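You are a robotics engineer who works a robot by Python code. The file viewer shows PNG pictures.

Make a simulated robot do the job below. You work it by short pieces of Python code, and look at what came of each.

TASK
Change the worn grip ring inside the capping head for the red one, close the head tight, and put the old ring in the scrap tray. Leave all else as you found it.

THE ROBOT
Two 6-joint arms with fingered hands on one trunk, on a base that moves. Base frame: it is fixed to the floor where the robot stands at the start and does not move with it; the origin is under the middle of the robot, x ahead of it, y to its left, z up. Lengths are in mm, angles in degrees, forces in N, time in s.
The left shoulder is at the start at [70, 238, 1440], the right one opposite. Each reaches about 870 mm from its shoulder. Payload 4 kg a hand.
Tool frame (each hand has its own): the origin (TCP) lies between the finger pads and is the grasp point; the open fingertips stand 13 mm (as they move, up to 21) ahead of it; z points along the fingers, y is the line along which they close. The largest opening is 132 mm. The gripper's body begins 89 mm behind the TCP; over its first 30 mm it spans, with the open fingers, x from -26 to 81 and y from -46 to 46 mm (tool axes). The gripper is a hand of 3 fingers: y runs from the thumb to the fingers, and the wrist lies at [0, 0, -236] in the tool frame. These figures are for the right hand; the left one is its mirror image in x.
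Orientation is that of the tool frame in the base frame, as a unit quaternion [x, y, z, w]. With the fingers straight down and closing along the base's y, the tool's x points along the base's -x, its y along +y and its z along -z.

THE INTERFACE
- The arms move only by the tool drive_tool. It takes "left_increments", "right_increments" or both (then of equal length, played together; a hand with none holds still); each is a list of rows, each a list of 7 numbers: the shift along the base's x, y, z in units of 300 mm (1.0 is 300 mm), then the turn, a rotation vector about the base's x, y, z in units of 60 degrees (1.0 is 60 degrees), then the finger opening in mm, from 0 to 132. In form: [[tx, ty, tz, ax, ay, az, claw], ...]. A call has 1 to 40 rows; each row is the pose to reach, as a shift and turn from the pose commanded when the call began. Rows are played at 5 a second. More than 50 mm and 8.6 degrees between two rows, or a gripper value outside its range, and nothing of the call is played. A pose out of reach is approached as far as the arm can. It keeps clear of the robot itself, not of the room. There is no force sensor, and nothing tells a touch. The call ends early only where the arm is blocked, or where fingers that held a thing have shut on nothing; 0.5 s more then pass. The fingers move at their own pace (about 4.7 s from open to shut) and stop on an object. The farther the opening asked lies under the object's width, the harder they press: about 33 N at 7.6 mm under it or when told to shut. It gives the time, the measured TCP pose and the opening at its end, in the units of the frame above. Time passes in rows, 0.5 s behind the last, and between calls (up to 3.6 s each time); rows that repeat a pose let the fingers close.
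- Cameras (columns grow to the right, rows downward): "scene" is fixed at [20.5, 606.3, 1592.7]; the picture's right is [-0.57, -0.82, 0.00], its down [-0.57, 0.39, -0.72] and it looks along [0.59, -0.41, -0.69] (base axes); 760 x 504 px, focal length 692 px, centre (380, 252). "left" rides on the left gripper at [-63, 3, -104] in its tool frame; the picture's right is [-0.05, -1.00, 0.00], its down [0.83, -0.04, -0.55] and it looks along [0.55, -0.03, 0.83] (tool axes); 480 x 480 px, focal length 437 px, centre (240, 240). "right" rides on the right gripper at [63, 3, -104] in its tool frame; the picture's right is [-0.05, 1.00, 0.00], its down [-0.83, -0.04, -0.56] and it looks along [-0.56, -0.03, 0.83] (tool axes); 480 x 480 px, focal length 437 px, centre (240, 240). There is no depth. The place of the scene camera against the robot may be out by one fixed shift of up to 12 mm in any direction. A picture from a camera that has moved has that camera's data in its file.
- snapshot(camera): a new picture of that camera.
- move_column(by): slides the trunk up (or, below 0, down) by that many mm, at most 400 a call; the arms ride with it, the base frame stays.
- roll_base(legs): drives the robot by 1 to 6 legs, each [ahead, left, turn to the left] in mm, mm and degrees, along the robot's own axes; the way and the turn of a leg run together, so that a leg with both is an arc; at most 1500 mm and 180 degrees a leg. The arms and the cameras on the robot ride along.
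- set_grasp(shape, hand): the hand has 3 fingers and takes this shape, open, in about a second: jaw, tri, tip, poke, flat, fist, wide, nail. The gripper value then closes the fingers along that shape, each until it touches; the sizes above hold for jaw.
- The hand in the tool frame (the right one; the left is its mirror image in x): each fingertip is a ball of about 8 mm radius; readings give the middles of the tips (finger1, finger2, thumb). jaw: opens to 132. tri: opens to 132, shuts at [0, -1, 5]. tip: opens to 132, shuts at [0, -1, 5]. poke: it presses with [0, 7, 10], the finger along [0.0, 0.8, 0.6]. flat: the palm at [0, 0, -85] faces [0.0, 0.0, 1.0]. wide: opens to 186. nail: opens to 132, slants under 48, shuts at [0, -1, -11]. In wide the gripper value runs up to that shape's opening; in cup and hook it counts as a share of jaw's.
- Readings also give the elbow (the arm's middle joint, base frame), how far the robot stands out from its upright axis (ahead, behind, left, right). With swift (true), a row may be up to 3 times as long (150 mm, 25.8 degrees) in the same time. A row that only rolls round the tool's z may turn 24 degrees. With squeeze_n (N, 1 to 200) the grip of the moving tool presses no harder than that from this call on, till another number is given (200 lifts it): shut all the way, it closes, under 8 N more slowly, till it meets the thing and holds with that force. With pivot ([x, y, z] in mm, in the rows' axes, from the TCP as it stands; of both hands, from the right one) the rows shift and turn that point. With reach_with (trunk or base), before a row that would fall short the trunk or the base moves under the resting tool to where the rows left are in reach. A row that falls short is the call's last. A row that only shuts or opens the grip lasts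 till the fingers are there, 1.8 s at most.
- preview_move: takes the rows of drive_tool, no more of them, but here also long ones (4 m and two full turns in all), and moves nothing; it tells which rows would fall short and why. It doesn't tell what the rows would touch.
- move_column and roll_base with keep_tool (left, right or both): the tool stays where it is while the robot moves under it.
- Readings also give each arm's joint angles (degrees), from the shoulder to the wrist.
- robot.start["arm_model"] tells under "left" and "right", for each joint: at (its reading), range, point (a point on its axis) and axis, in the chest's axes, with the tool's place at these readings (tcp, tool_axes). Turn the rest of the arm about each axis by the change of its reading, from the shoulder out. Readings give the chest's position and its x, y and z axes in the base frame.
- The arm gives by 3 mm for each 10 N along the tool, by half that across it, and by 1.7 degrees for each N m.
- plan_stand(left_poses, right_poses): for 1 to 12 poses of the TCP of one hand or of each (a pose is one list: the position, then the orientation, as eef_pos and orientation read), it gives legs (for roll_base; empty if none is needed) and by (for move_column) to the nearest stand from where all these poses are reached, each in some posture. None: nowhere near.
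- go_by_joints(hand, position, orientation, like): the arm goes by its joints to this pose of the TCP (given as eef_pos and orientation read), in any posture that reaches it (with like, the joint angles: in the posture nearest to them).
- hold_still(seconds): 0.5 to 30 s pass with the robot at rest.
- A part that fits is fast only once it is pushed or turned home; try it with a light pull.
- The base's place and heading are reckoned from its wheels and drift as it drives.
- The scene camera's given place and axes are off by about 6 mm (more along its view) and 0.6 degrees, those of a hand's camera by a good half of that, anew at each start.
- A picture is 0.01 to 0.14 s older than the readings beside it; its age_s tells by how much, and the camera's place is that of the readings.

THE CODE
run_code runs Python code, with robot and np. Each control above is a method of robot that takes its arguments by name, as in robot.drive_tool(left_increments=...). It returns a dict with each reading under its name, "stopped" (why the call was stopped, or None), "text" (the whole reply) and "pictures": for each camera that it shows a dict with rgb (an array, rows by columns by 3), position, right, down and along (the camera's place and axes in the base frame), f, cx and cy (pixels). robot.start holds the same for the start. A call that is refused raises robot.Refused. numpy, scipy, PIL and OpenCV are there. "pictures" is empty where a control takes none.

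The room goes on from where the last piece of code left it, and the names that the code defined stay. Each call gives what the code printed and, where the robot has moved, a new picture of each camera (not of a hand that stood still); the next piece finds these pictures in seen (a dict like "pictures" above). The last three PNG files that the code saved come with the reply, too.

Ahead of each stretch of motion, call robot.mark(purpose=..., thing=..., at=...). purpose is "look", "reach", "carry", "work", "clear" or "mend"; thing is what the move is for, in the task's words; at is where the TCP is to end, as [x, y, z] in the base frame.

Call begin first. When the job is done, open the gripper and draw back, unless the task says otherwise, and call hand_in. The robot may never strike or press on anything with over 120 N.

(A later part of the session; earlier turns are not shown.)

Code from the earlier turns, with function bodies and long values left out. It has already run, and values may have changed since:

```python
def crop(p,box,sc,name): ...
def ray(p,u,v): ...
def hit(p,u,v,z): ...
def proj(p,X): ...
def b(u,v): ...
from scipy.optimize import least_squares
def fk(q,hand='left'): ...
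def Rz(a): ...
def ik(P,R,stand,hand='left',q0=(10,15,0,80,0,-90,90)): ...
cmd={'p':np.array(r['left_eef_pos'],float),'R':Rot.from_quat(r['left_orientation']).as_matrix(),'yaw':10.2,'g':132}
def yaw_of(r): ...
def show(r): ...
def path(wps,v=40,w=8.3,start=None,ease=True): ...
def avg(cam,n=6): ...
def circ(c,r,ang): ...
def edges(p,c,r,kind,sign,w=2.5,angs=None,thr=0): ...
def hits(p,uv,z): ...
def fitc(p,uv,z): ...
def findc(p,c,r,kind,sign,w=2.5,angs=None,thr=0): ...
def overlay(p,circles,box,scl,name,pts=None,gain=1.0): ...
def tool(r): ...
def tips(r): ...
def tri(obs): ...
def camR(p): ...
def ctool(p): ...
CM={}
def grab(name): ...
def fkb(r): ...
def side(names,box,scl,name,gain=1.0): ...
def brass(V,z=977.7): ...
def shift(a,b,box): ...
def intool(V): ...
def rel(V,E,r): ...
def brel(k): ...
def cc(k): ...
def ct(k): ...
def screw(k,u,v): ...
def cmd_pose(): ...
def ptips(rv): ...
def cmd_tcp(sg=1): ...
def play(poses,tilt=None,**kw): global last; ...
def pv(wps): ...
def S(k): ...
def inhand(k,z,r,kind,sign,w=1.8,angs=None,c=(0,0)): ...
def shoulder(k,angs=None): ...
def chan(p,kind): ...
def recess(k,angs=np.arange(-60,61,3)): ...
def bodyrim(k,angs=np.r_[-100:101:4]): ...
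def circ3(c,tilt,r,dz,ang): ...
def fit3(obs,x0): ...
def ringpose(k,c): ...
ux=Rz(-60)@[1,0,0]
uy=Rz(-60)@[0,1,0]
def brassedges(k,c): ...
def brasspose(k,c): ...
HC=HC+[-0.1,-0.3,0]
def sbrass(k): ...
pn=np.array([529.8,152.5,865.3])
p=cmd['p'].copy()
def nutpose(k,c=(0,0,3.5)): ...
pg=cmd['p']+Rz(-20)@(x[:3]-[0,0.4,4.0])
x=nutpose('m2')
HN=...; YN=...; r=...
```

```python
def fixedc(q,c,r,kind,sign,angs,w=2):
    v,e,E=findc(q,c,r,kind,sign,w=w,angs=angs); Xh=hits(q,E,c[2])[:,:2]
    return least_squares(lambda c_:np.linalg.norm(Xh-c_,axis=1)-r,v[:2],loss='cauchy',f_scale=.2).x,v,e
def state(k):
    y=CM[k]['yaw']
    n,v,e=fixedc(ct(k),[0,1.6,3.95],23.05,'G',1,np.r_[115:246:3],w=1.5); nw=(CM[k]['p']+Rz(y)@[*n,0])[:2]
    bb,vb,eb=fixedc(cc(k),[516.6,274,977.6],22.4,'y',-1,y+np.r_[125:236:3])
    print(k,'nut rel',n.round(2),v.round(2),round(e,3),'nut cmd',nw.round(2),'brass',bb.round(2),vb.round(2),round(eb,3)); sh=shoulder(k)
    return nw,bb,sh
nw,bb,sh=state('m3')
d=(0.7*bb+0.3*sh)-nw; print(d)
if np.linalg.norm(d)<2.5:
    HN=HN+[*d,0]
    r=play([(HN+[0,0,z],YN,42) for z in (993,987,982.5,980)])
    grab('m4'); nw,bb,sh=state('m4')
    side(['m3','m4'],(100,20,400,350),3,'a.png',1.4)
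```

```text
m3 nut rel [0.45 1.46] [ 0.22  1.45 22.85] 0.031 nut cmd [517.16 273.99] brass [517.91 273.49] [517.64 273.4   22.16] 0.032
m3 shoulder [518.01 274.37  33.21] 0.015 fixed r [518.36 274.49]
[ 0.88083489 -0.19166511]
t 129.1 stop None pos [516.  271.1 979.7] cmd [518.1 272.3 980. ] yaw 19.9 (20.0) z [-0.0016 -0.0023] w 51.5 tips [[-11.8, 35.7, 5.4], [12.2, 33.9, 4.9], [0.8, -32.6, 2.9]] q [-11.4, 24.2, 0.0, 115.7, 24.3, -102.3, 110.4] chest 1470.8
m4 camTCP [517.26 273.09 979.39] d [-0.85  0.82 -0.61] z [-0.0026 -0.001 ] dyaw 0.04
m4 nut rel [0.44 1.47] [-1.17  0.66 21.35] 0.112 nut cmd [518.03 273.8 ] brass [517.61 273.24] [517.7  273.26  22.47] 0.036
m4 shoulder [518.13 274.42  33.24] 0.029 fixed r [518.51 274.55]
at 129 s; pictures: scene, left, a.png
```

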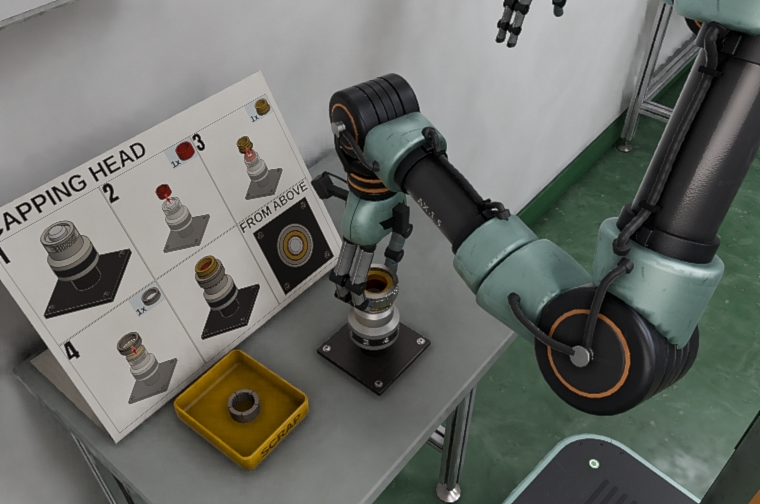

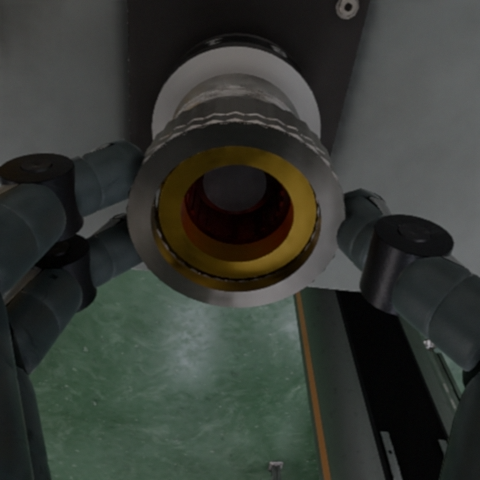

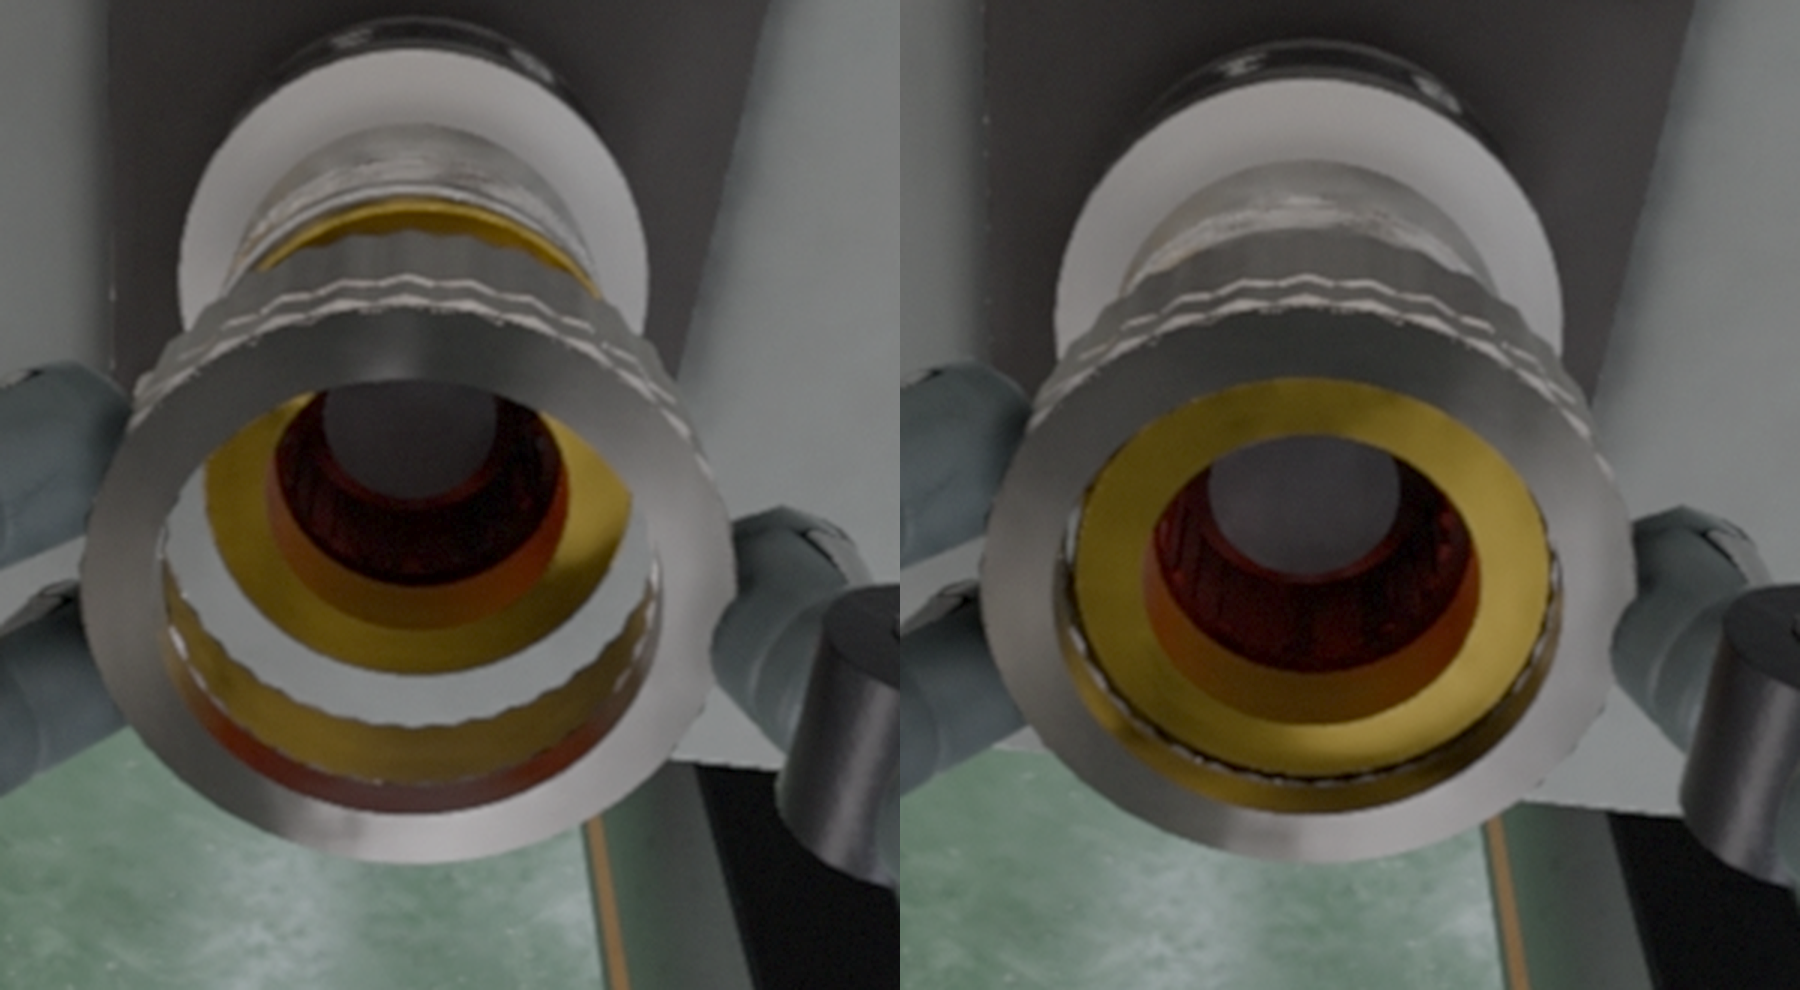

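```python
X,W,E=inhand('m4',-2.2,15.88,'G',1,w=1.5,c=(0,1))
n1,v,e=fixedc(ct('m4'),[0,1.6,3.95],22.96,'y',-1,np.r_[-50:51:3],w=1.5); print('near edge',n1,v,e)
nrel=(n1+np.array([0.35,1.47]))/2; print(nrel)
d=Rz(YN)@[*(X[:2]-nrel),0]; print(d)
assert np.linalg.norm(d)<1.5
p=HN+d*0.8
r=play([(p+[0,0,z],YN,42) for z in (979,977,974.5)])
grab('m5'); X,W,E=inhand('m5',3.3,15.88,'G',1,w=1.5,c=(0,1.3)); sh=shoulder('m5'); print('nut cmd',cmd['p']+Rz(YN)@[*nrel,0])
side(['m4','m5'],(100,20,400,350),3,'a.png',1.4)
```

```text
m4 fit [-0.31  1.23 15.85] 0.037 rel [-0.44  1.22 -2.42] cmd frame [517.28 273.26 977.58]
near edge [0.16509088 1.65973401] [ 0.66998109  1.62814578 22.50494875] 0.03477798966143908
[0.25754544 1.56486701]
[-0.5416443  -0.56188174  0.        ]
t 130.2 stop None pos [514.5 271.2 973.5] cmd [517.7 271.8 974.5] yaw 19.9 (20.0) z [-0.0039 -0.0007] w 51.5 tips [[-11.8, 35.7, 5.4], [12.2, 33.9, 4.9], [0.8, -32.6, 2.9]] q [-11.6, 23.6, 0.0, 114.8, 23.6, -101.3, 109.7] chest 1470.8
m5 camTCP [515.62 272.5  972.42] d [-2.06  0.69 -2.08] z [-0.0036 -0.0001] dyaw -0.08
m5 fit [-0.57  1.79 16.01] 0.034 rel [-0.04  1.8   4.14] cmd frame [517.03 273.49 978.64]
m5 shoulder [517.63 273.93  33.44] 0.005 fixed r [518.23 274.16]
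nut cmd [517.39085334 273.37517664 974.5       ]
at 130 s; pictures: scene, left, a.png
```

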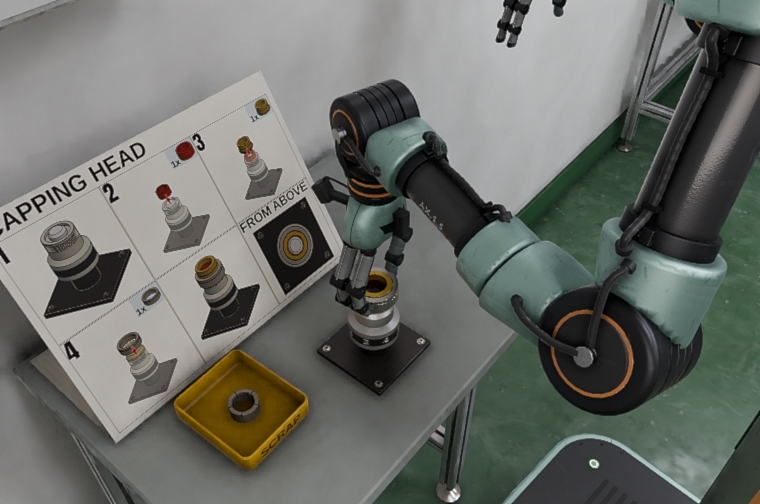

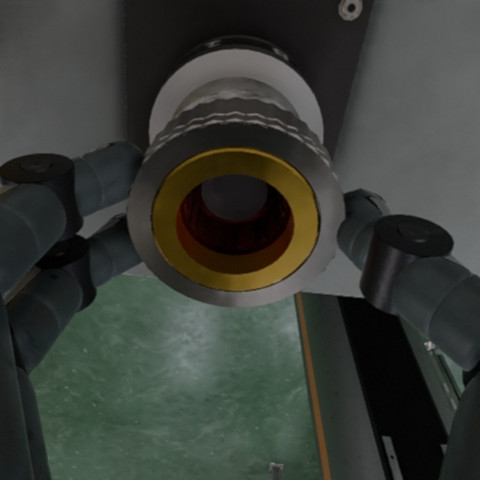

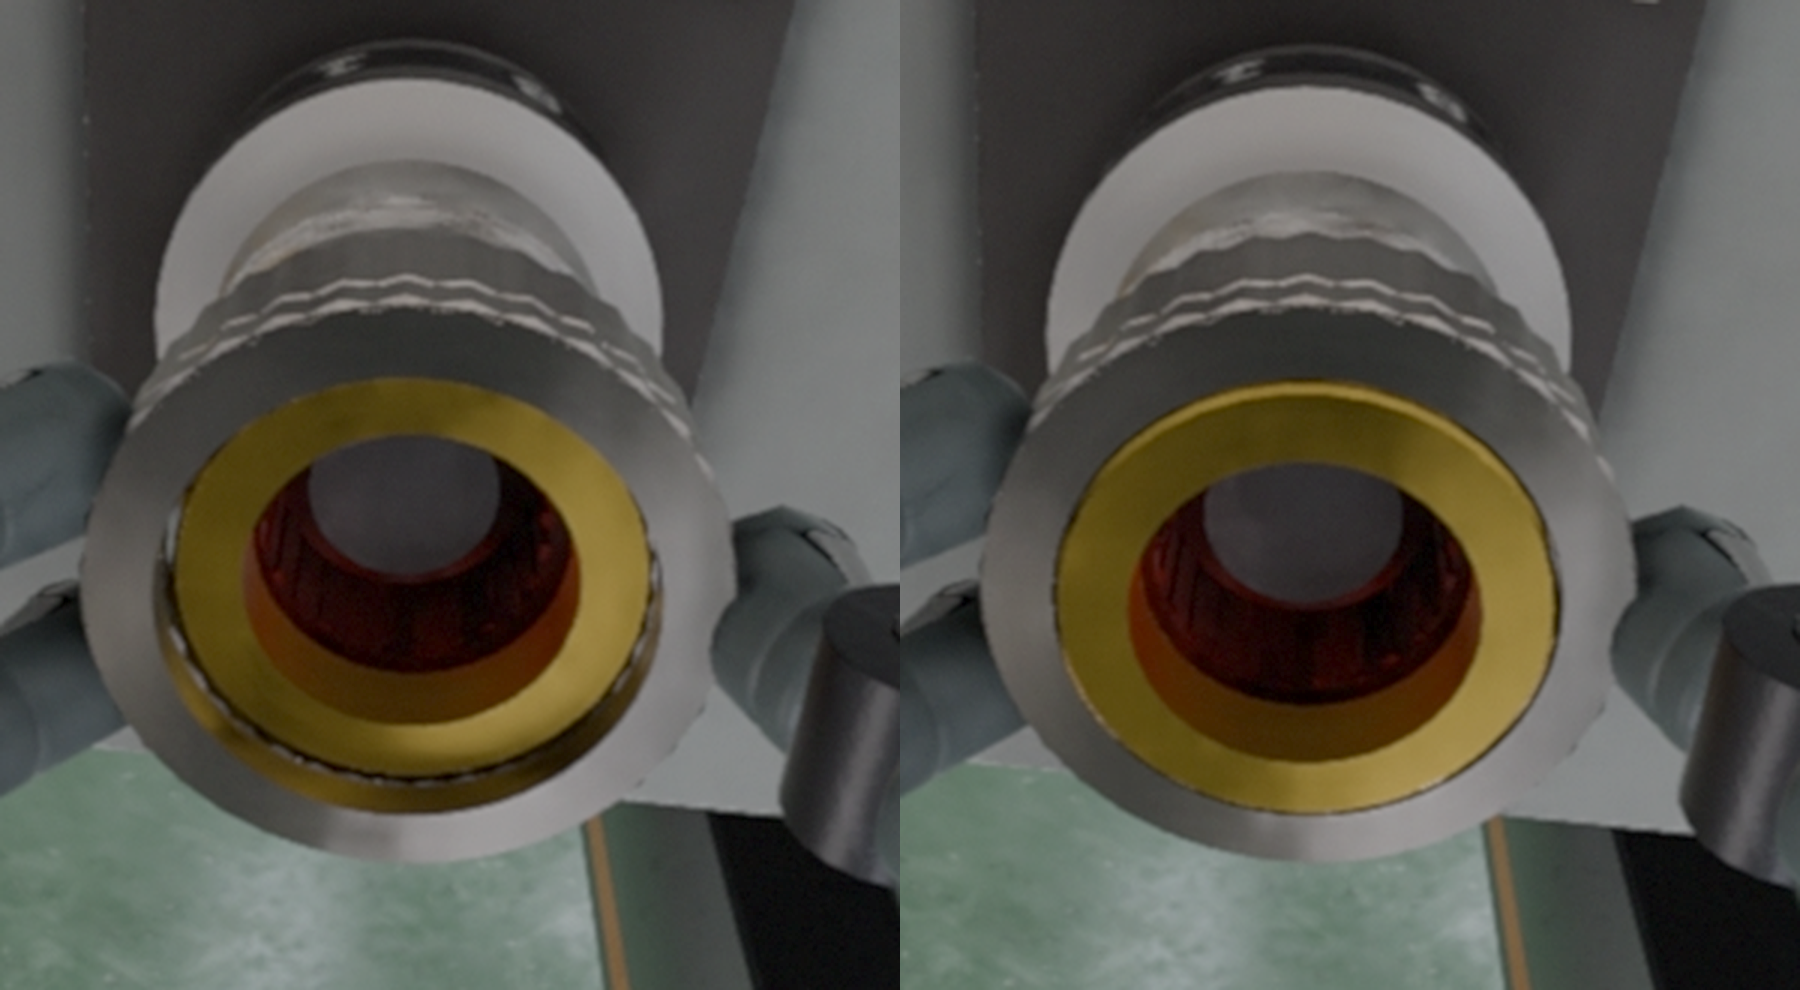

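```python
p=p+[0.6,0.7,0]
r=play([(p+[0,0,z],YN,42) for z in (973,970.5,968,966,964.3)])
grab('m6'); X,W,E=inhand('m6',13,15.88,'G',1,w=2,c=(0,1.5)); sh=shoulder('m6'); print('nut cmd',cmd['p']+Rz(YN)@[*nrel,0])
side(['m5','m6'],(100,20,400,350),3,'a.png',1.4)
side(['v14_s','m6_s'],(325,230,425,365),8,'b.png')
```

```text
t 131.4 stop None pos [515.8 271.  966. ] cmd [518.3 272.5 964.3] yaw 19.9 (20.0) z [-0.0027  0.0036] w 51.5 tips [[-11.8, 35.7, 5.4], [12.8, 34.9, 4.8], [0.8, -32.6, 2.9]] q [-11.5, 22.7, 0.0, 113.3, 22.4, -100.2, 108.8] chest 1470.5
m6 camTCP [516.78 274.44 965.95] d [-1.51  1.92  1.65] z [-0.0024  0.0039] dyaw 0.0
m6 fit [-0.22  1.41 15.75] 0.039 rel [-0.74  1.39 12.25] cmd frame [517.12 273.57 976.55]
m6 shoulder [518.15 273.91  32.95] 0.018 fixed r [518.21 273.93]
nut cmd [517.99085334 274.07517664 964.3       ]
at 131 s; pictures: scene, left, a.png, b.png
```

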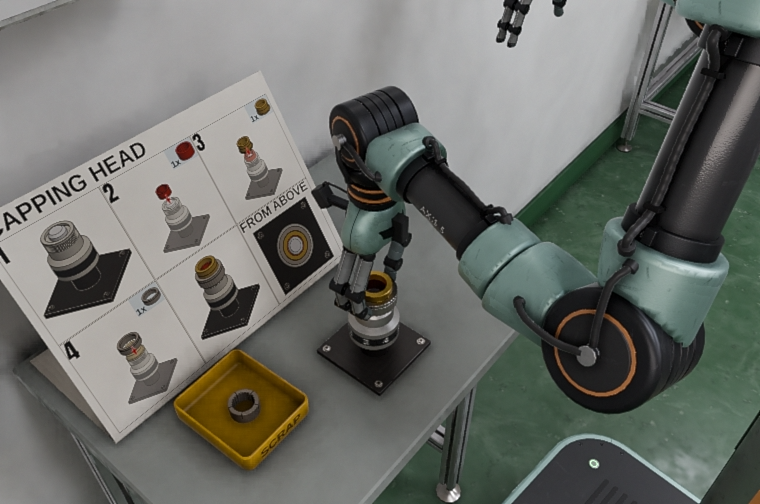

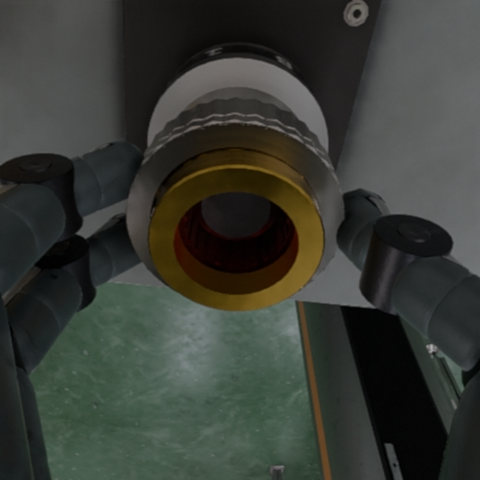

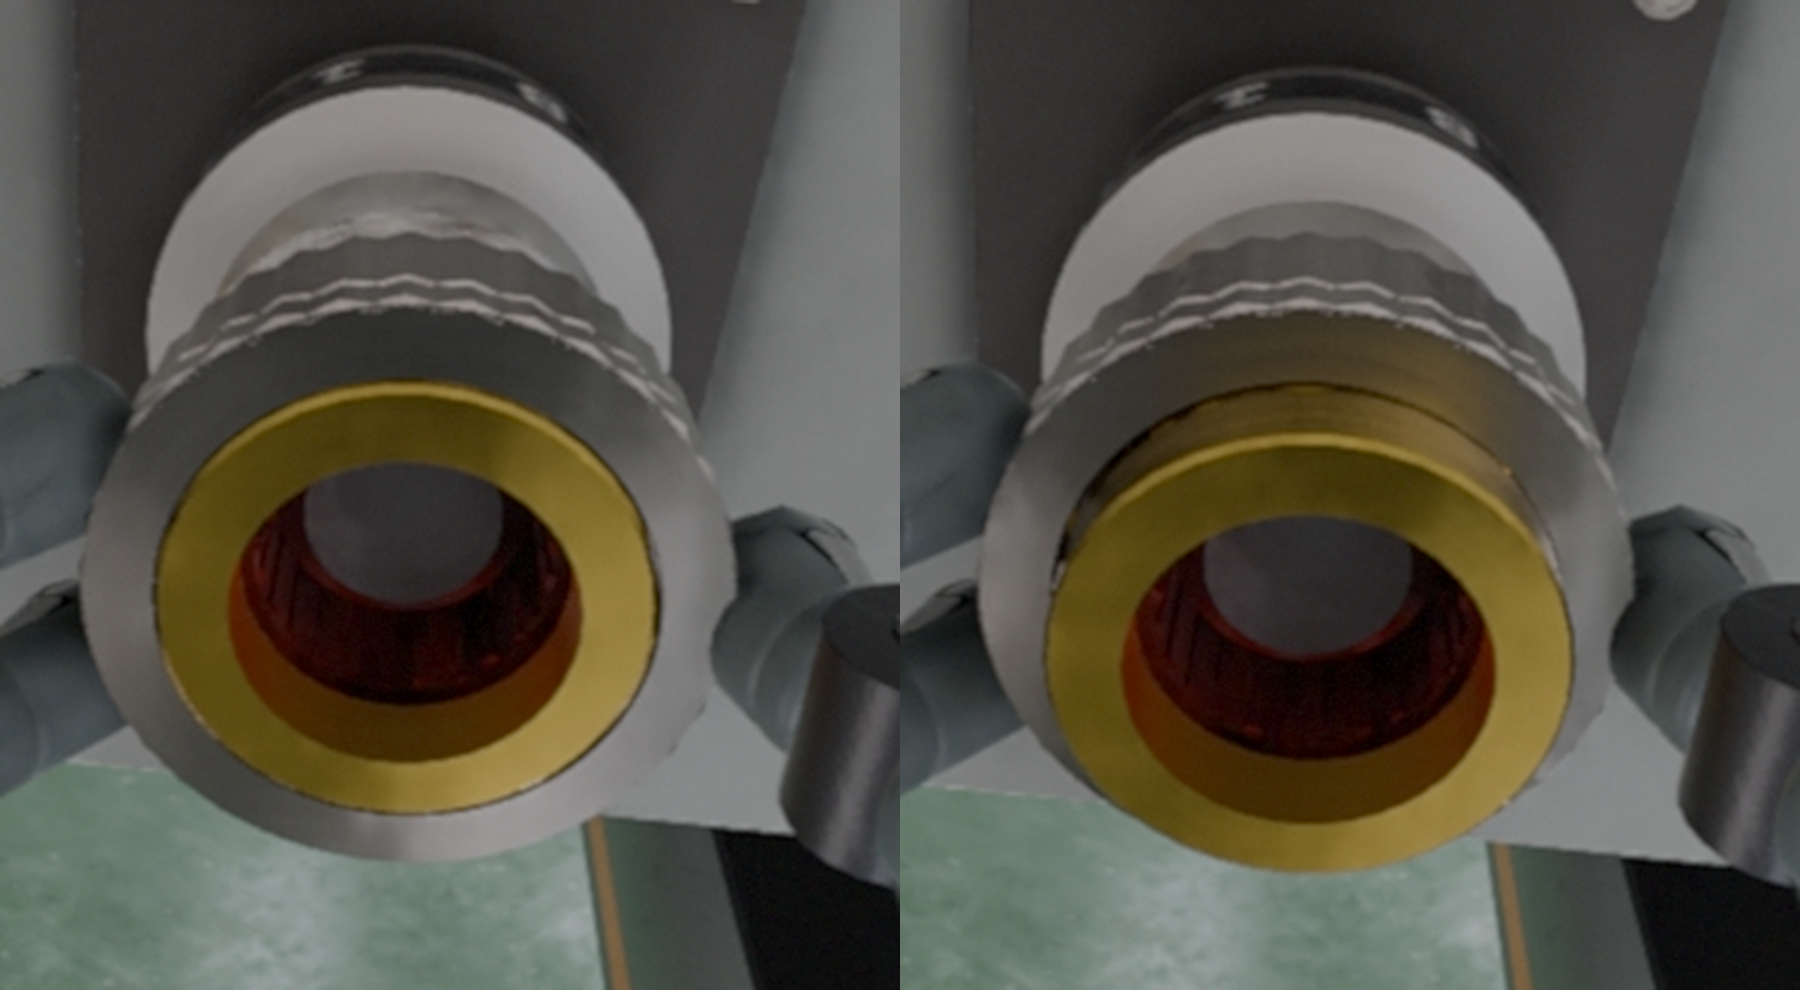

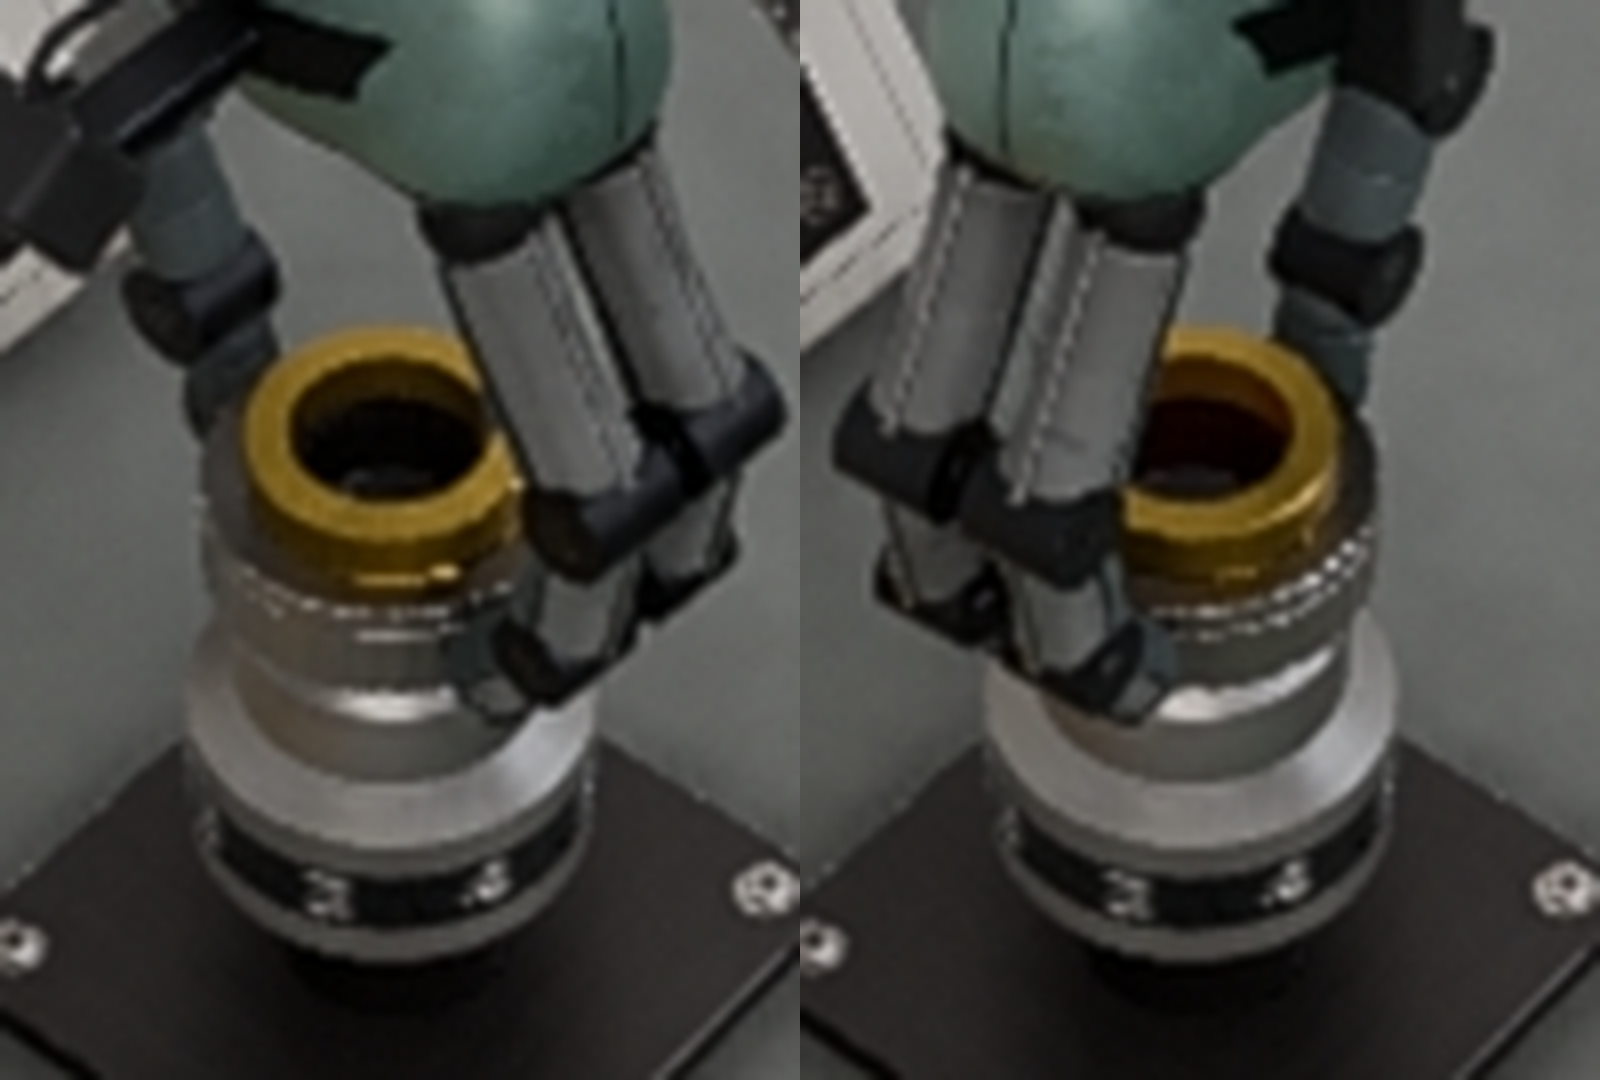

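```python
robot.mark(purpose='work',thing='nut of the capping head (screw tight)',at=[517,274,957])
def turn(y1,z1,C1,nrel,w=8.3,g=42):
    y0=cmd['yaw']; C0=cmd['p']+Rz(y0)@[*nrel,0]; out=[]
    for p_,y,g_ in path([(np.array([*C1,z1]),y1,g)],w=w,start=(C0,y0,g)):
        out.append((p_-Rz(y)@[*nrel,0],y,g))
    return out
r=play(turn(-100,963.6,(517.2,274.3),nrel))
grab('m7'); X,W,E=inhand('m7',13,15.88,'G',1,w=2,c=(0,1.5)); sh=shoulder('m7')
side(['m6','m7'],(100,20,400,350),3,'a.png',1.4)
side(['v12_s','m7_s'],(325,230,425,365),8,'b.png')
```

```text
t 135.0 stop None pos [513.5 274.8 965.6] cmd [515.7 274.8 963.6] yaw -99.8 (-100.0) z [ 0.001  -0.0043] w 51.1 tips [[-12.0, 33.7, 5.2], [11.7, 33.6, 4.0], [-0.1, -33.2, 3.2]] q [-12.1, 24.2, 0.0, 113.4, 24.3, -99.1, -10.4] chest 1470.4
m7 camTCP [514.46 276.76 966.1 ] d [-1.24  1.93  2.5 ] z [ 0.0007 -0.005 ] dyaw 0.09
m7 fit [ 0.06  1.21 15.92] 0.037 rel [ 0.23  1.22 13.25] cmd frame [516.87 274.39 976.85]
m7 shoulder [516.6  274.58  32.91] 0.037 fixed r [516.6  274.57]
at 135 s; pictures: scene, left, a.png, b.png
```

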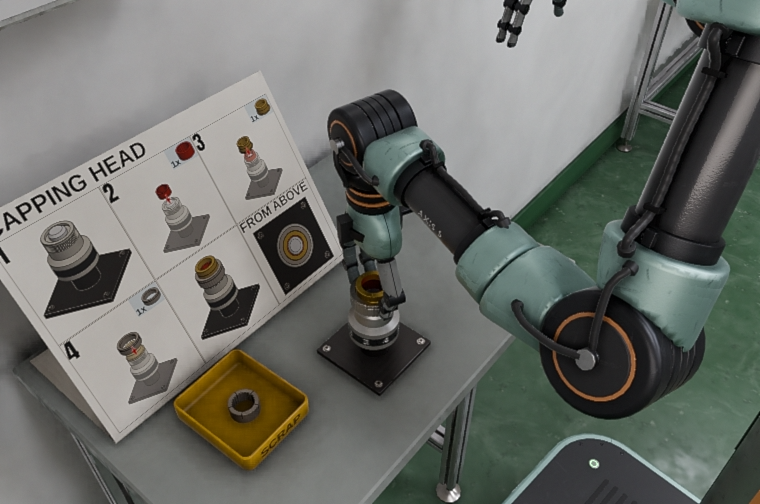

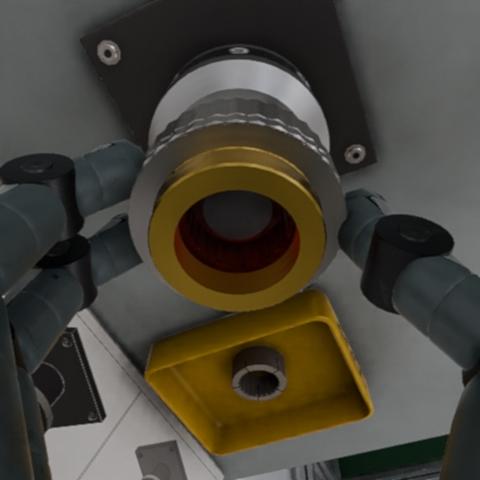

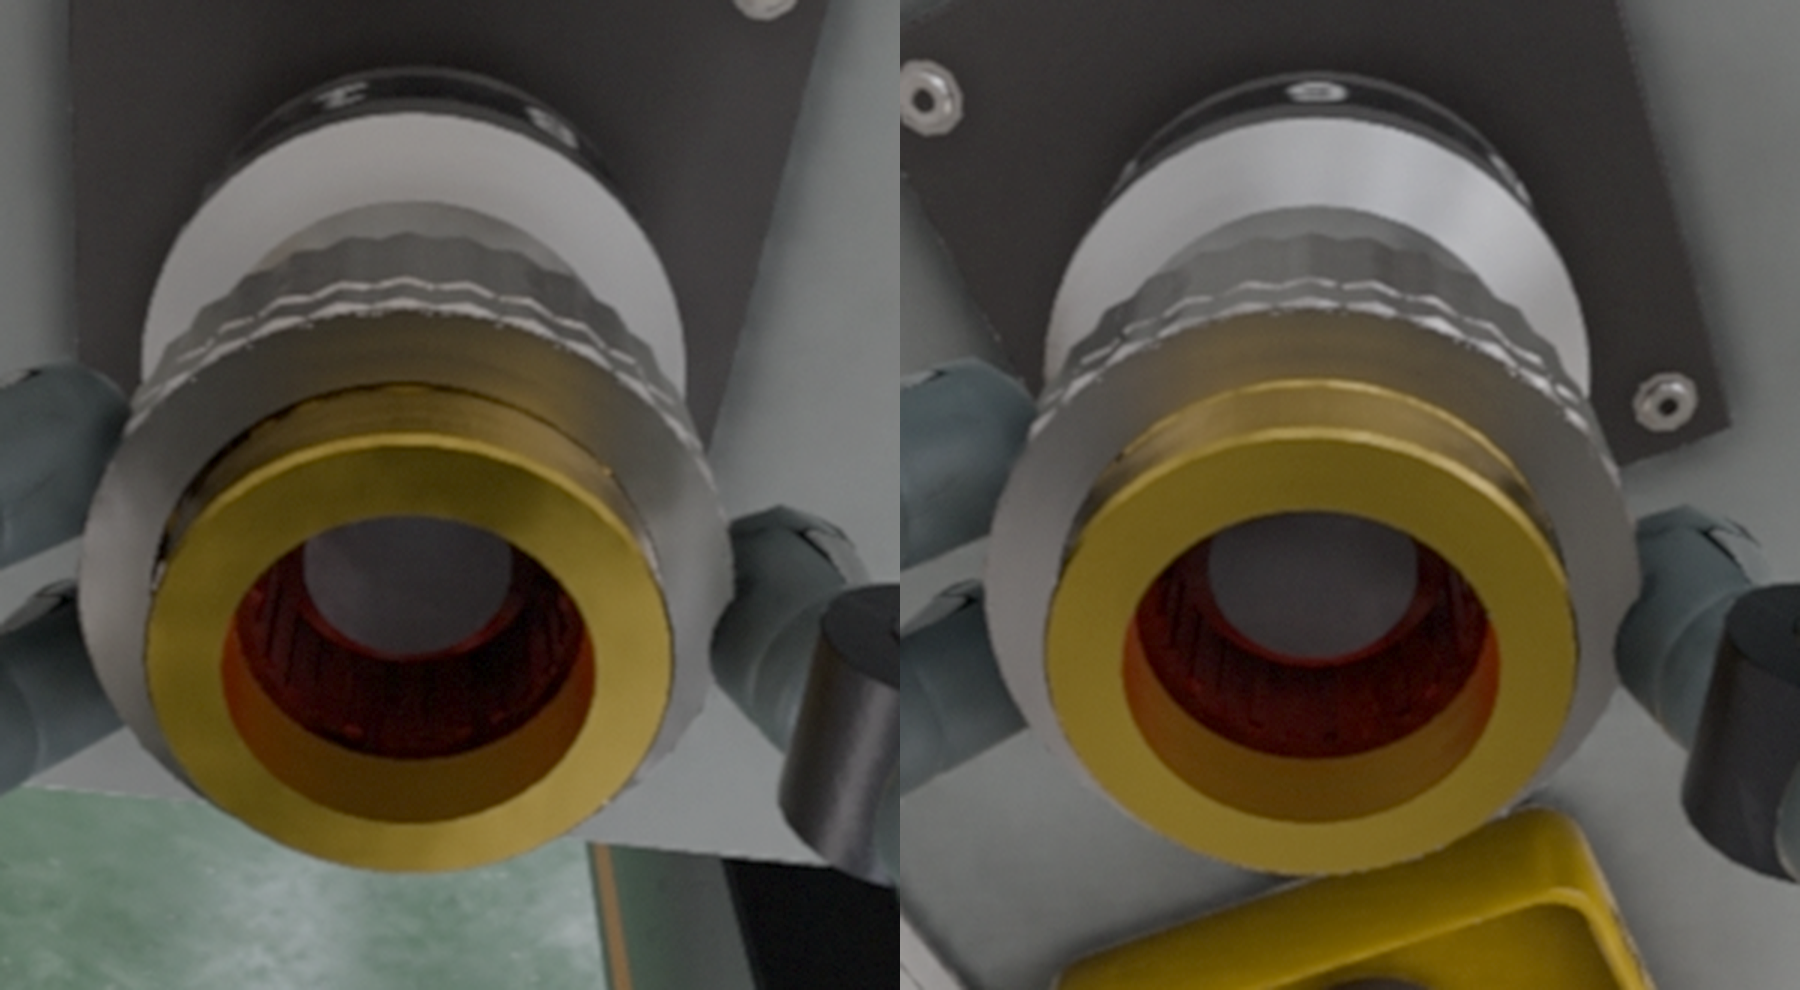

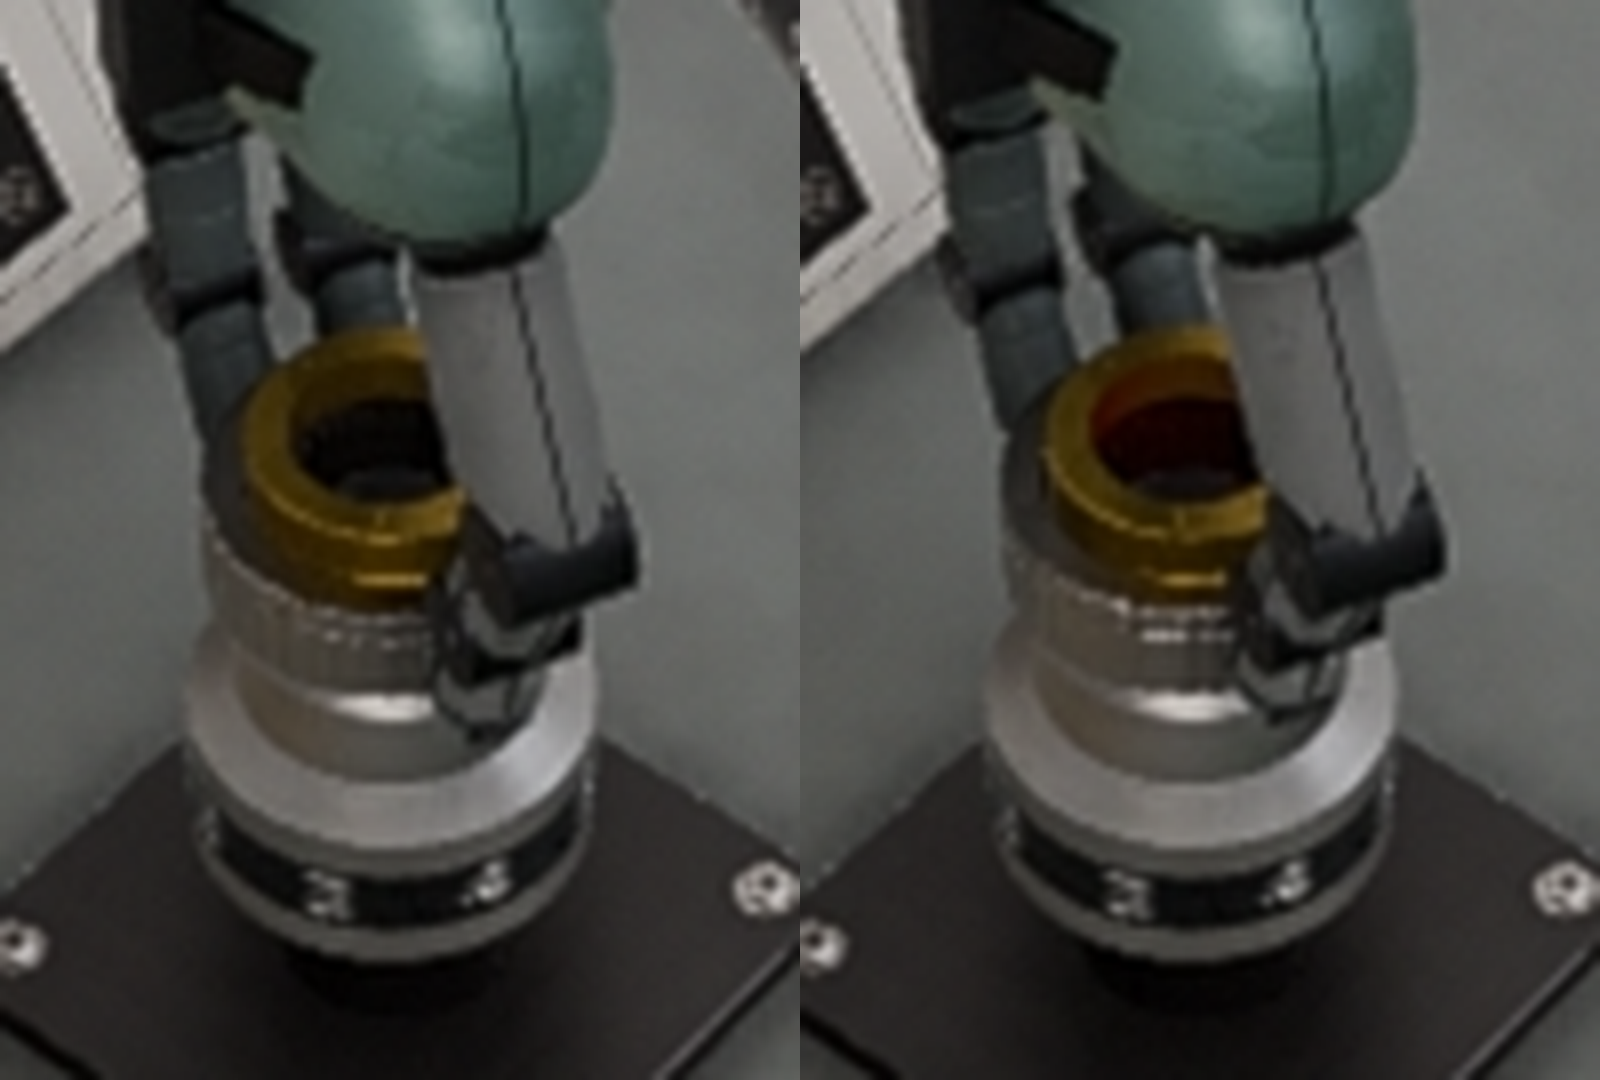

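```python
nrel=np.array([0.2,1.1])
ps=turn(-257,962.8,(517.0,274.5),nrel)
r=play(ps+[(ps[-1][0]+[0,0,3.8],-257,42)])
grab('m8'); X,W,E=inhand('m8',14,15.88,'G',1,w=2,c=(0,1.2)); sh=shoulder('m8')
side(['m7','m8'],(100,20,400,350),3,'a.png',1.4)
```

```text
t 139.4 stop None pos [517.6 273.7 964.2] cmd [518.1 274.6 966.6] yaw -257.1 (-257.0) z [-0.0041 -0.0019] w 51.0 tips [[-12.0, 33.7, 5.2], [11.7, 33.6, 4.0], [-0.1, -33.2, 3.2]] q [-11.5, 23.4, 0.0, 113.0, 23.3, -99.8, -168.0] chest 1469.9
m8 camTCP [517.38 276.72 964.96] d [-0.73  2.16 -1.64] z [-0.0023 -0.0034] dyaw -0.07
m8 fit [-0.29  1.26 15.74] 0.038 rel [-0.85  1.24 13.19] cmd frame [517.1  273.44 979.79]
m8 shoulder [517.71 273.44  33.66] 0.007 fixed r [517.46 274.29]
at 139 s; pictures: scene, left, a.png
```

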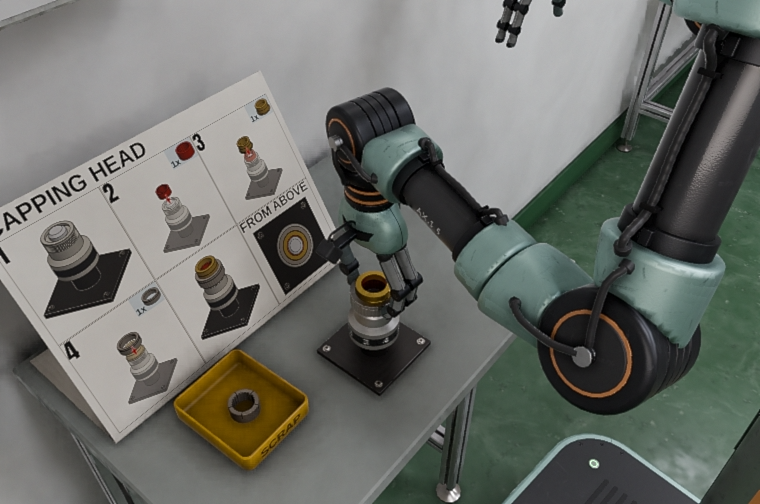

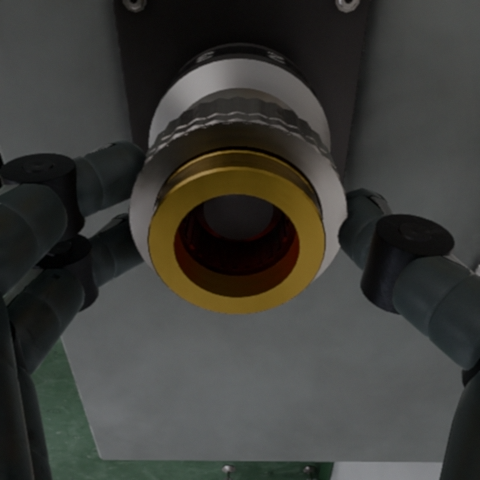

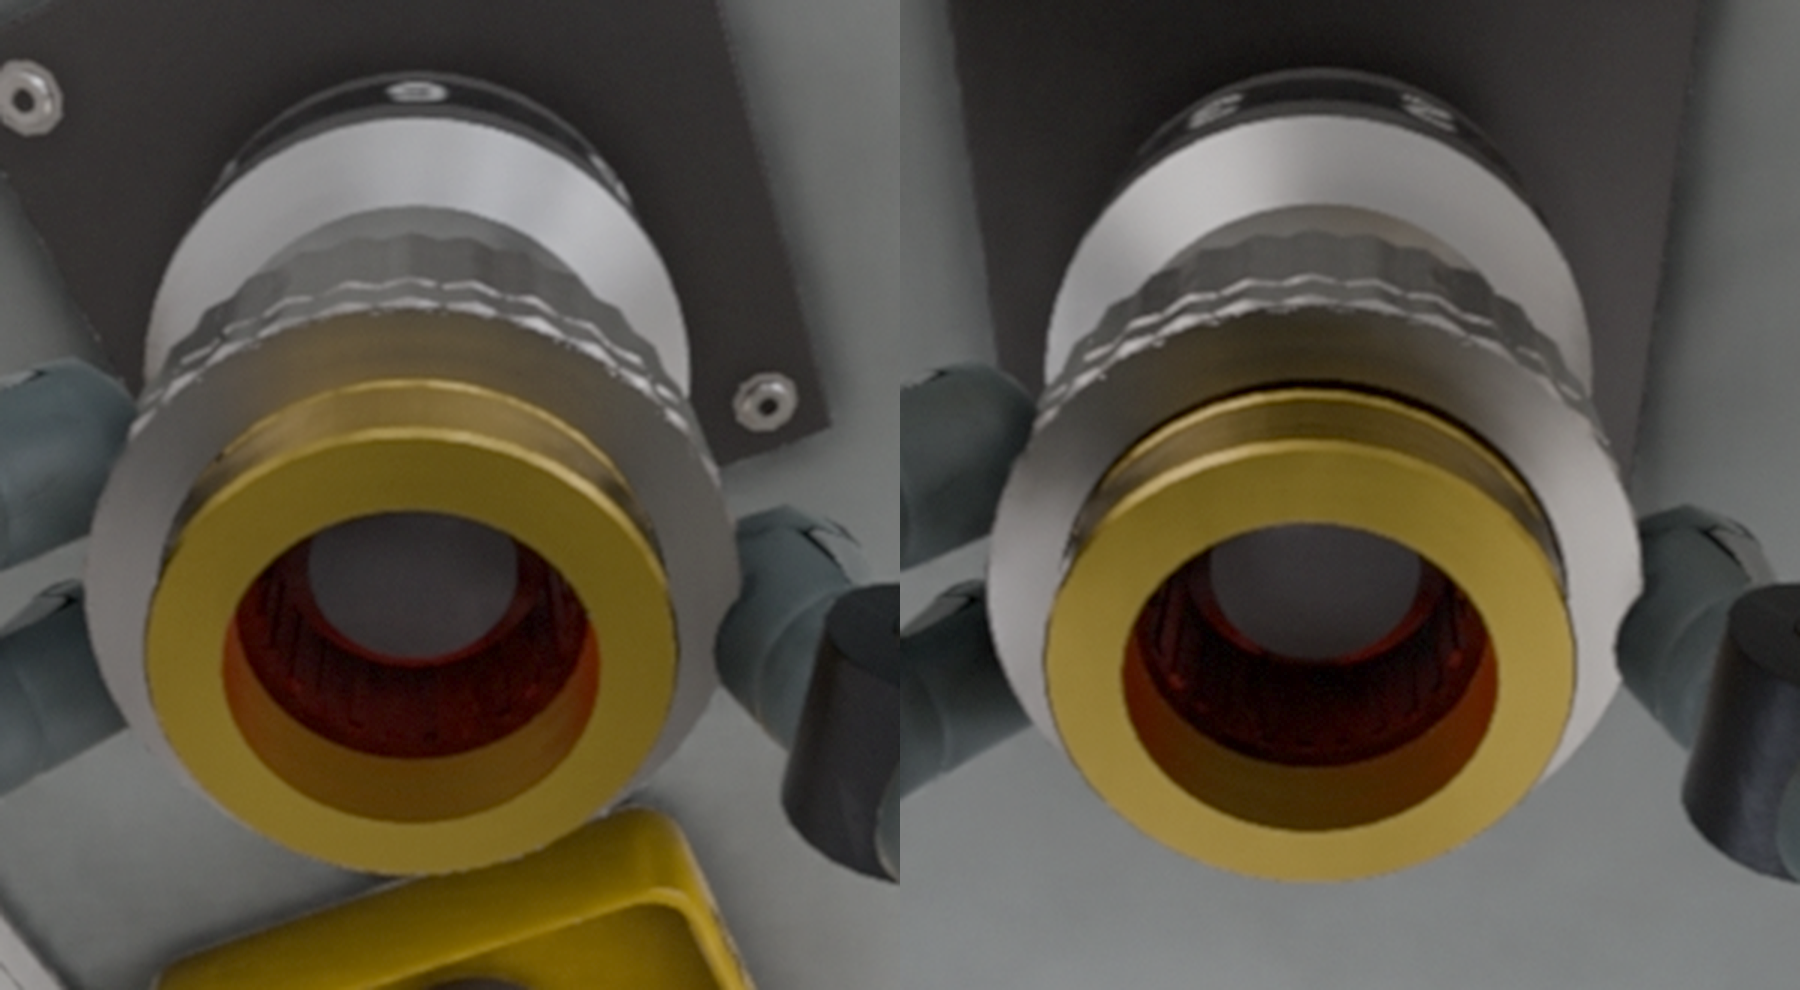

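```python
nrel=np.array([0.1,0.7]); CN=np.array([517.1,274.4,0])
def regrip(z,y=74):
    p0=cmd['p'].copy(); y0=cmd['yaw']; p0[2]=z+0.5; p1=CN+[0,0,z]-Rz(y)@[*nrel,0]
    return play([(p0,y0,42),(p0,y0,76)]+path([(p0,y,76)],w=22,start=(p0,y0,76))+[(p1,y,70),(p1,y,42)])
def meas(k,z):
    X,W,E=inhand(k,z,15.88,'G',1,w=2,c=(0,0.8)); return X
r=regrip(963.2); grab('m9'); meas('m9',14.8)
r=play(turn(-257,960.5,CN[:2],nrel,w=8.55)); grab('m10'); meas('m10',17.2)
side(['m9','m10'],(100,20,400,350),3,'a.png',1.4)
side(['v8_s','v11_s','m8_s','m10_s'],(335,260,415,365),6,'b.png')
```

```text
t 145.8 stop None pos [515.4 272.7 962.5] cmd [517.7 274.1 963.2] yaw 73.9 (74.0) z [0.0004 0.0028] w 51.8 tips [[-12.1, 34.8, 3.8], [12.1, 33.0, 5.1], [0.2, -33.6, 2.3]] q [-11.9, 23.0, 0.0, 113.2, 22.5, -99.3, 162.8] chest 1470.5
m9 camTCP [516.5  274.76 962.27] d [-1.24  0.65 -0.93] z [0.0013 0.0035] dyaw 0.05
m9 fit [ 0.    0.46 15.96] 0.031 rel [ 0.3   0.48 15.22] cmd frame [517.37 274.53 978.42]
t 154.3 stop None pos [516.3 272.3 959.3] cmd [517.8 274.5 960.5] yaw -257.0 (-257.0) z [ 0.0031 -0.0025] w 51.8 tips [[-12.1, 34.8, 3.8], [12.1, 33.0, 5.1], [0.2, -33.6, 2.3]] q [-11.8, 23.0, 0.0, 112.7, 22.8, -98.9, -168.4] chest 1470.6
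m10 camTCP [516.52 275.75 959.99] d [-1.29  1.29 -0.51] z [0.0025 0.0008] dyaw -0.04
m10 fit [ 0.12  0.64 15.86] 0.036 rel [ 0.02  0.64 17.07] cmd frame [517.18 274.34 977.57]
at 154 s; pictures: scene, left, a.png, b.png
```

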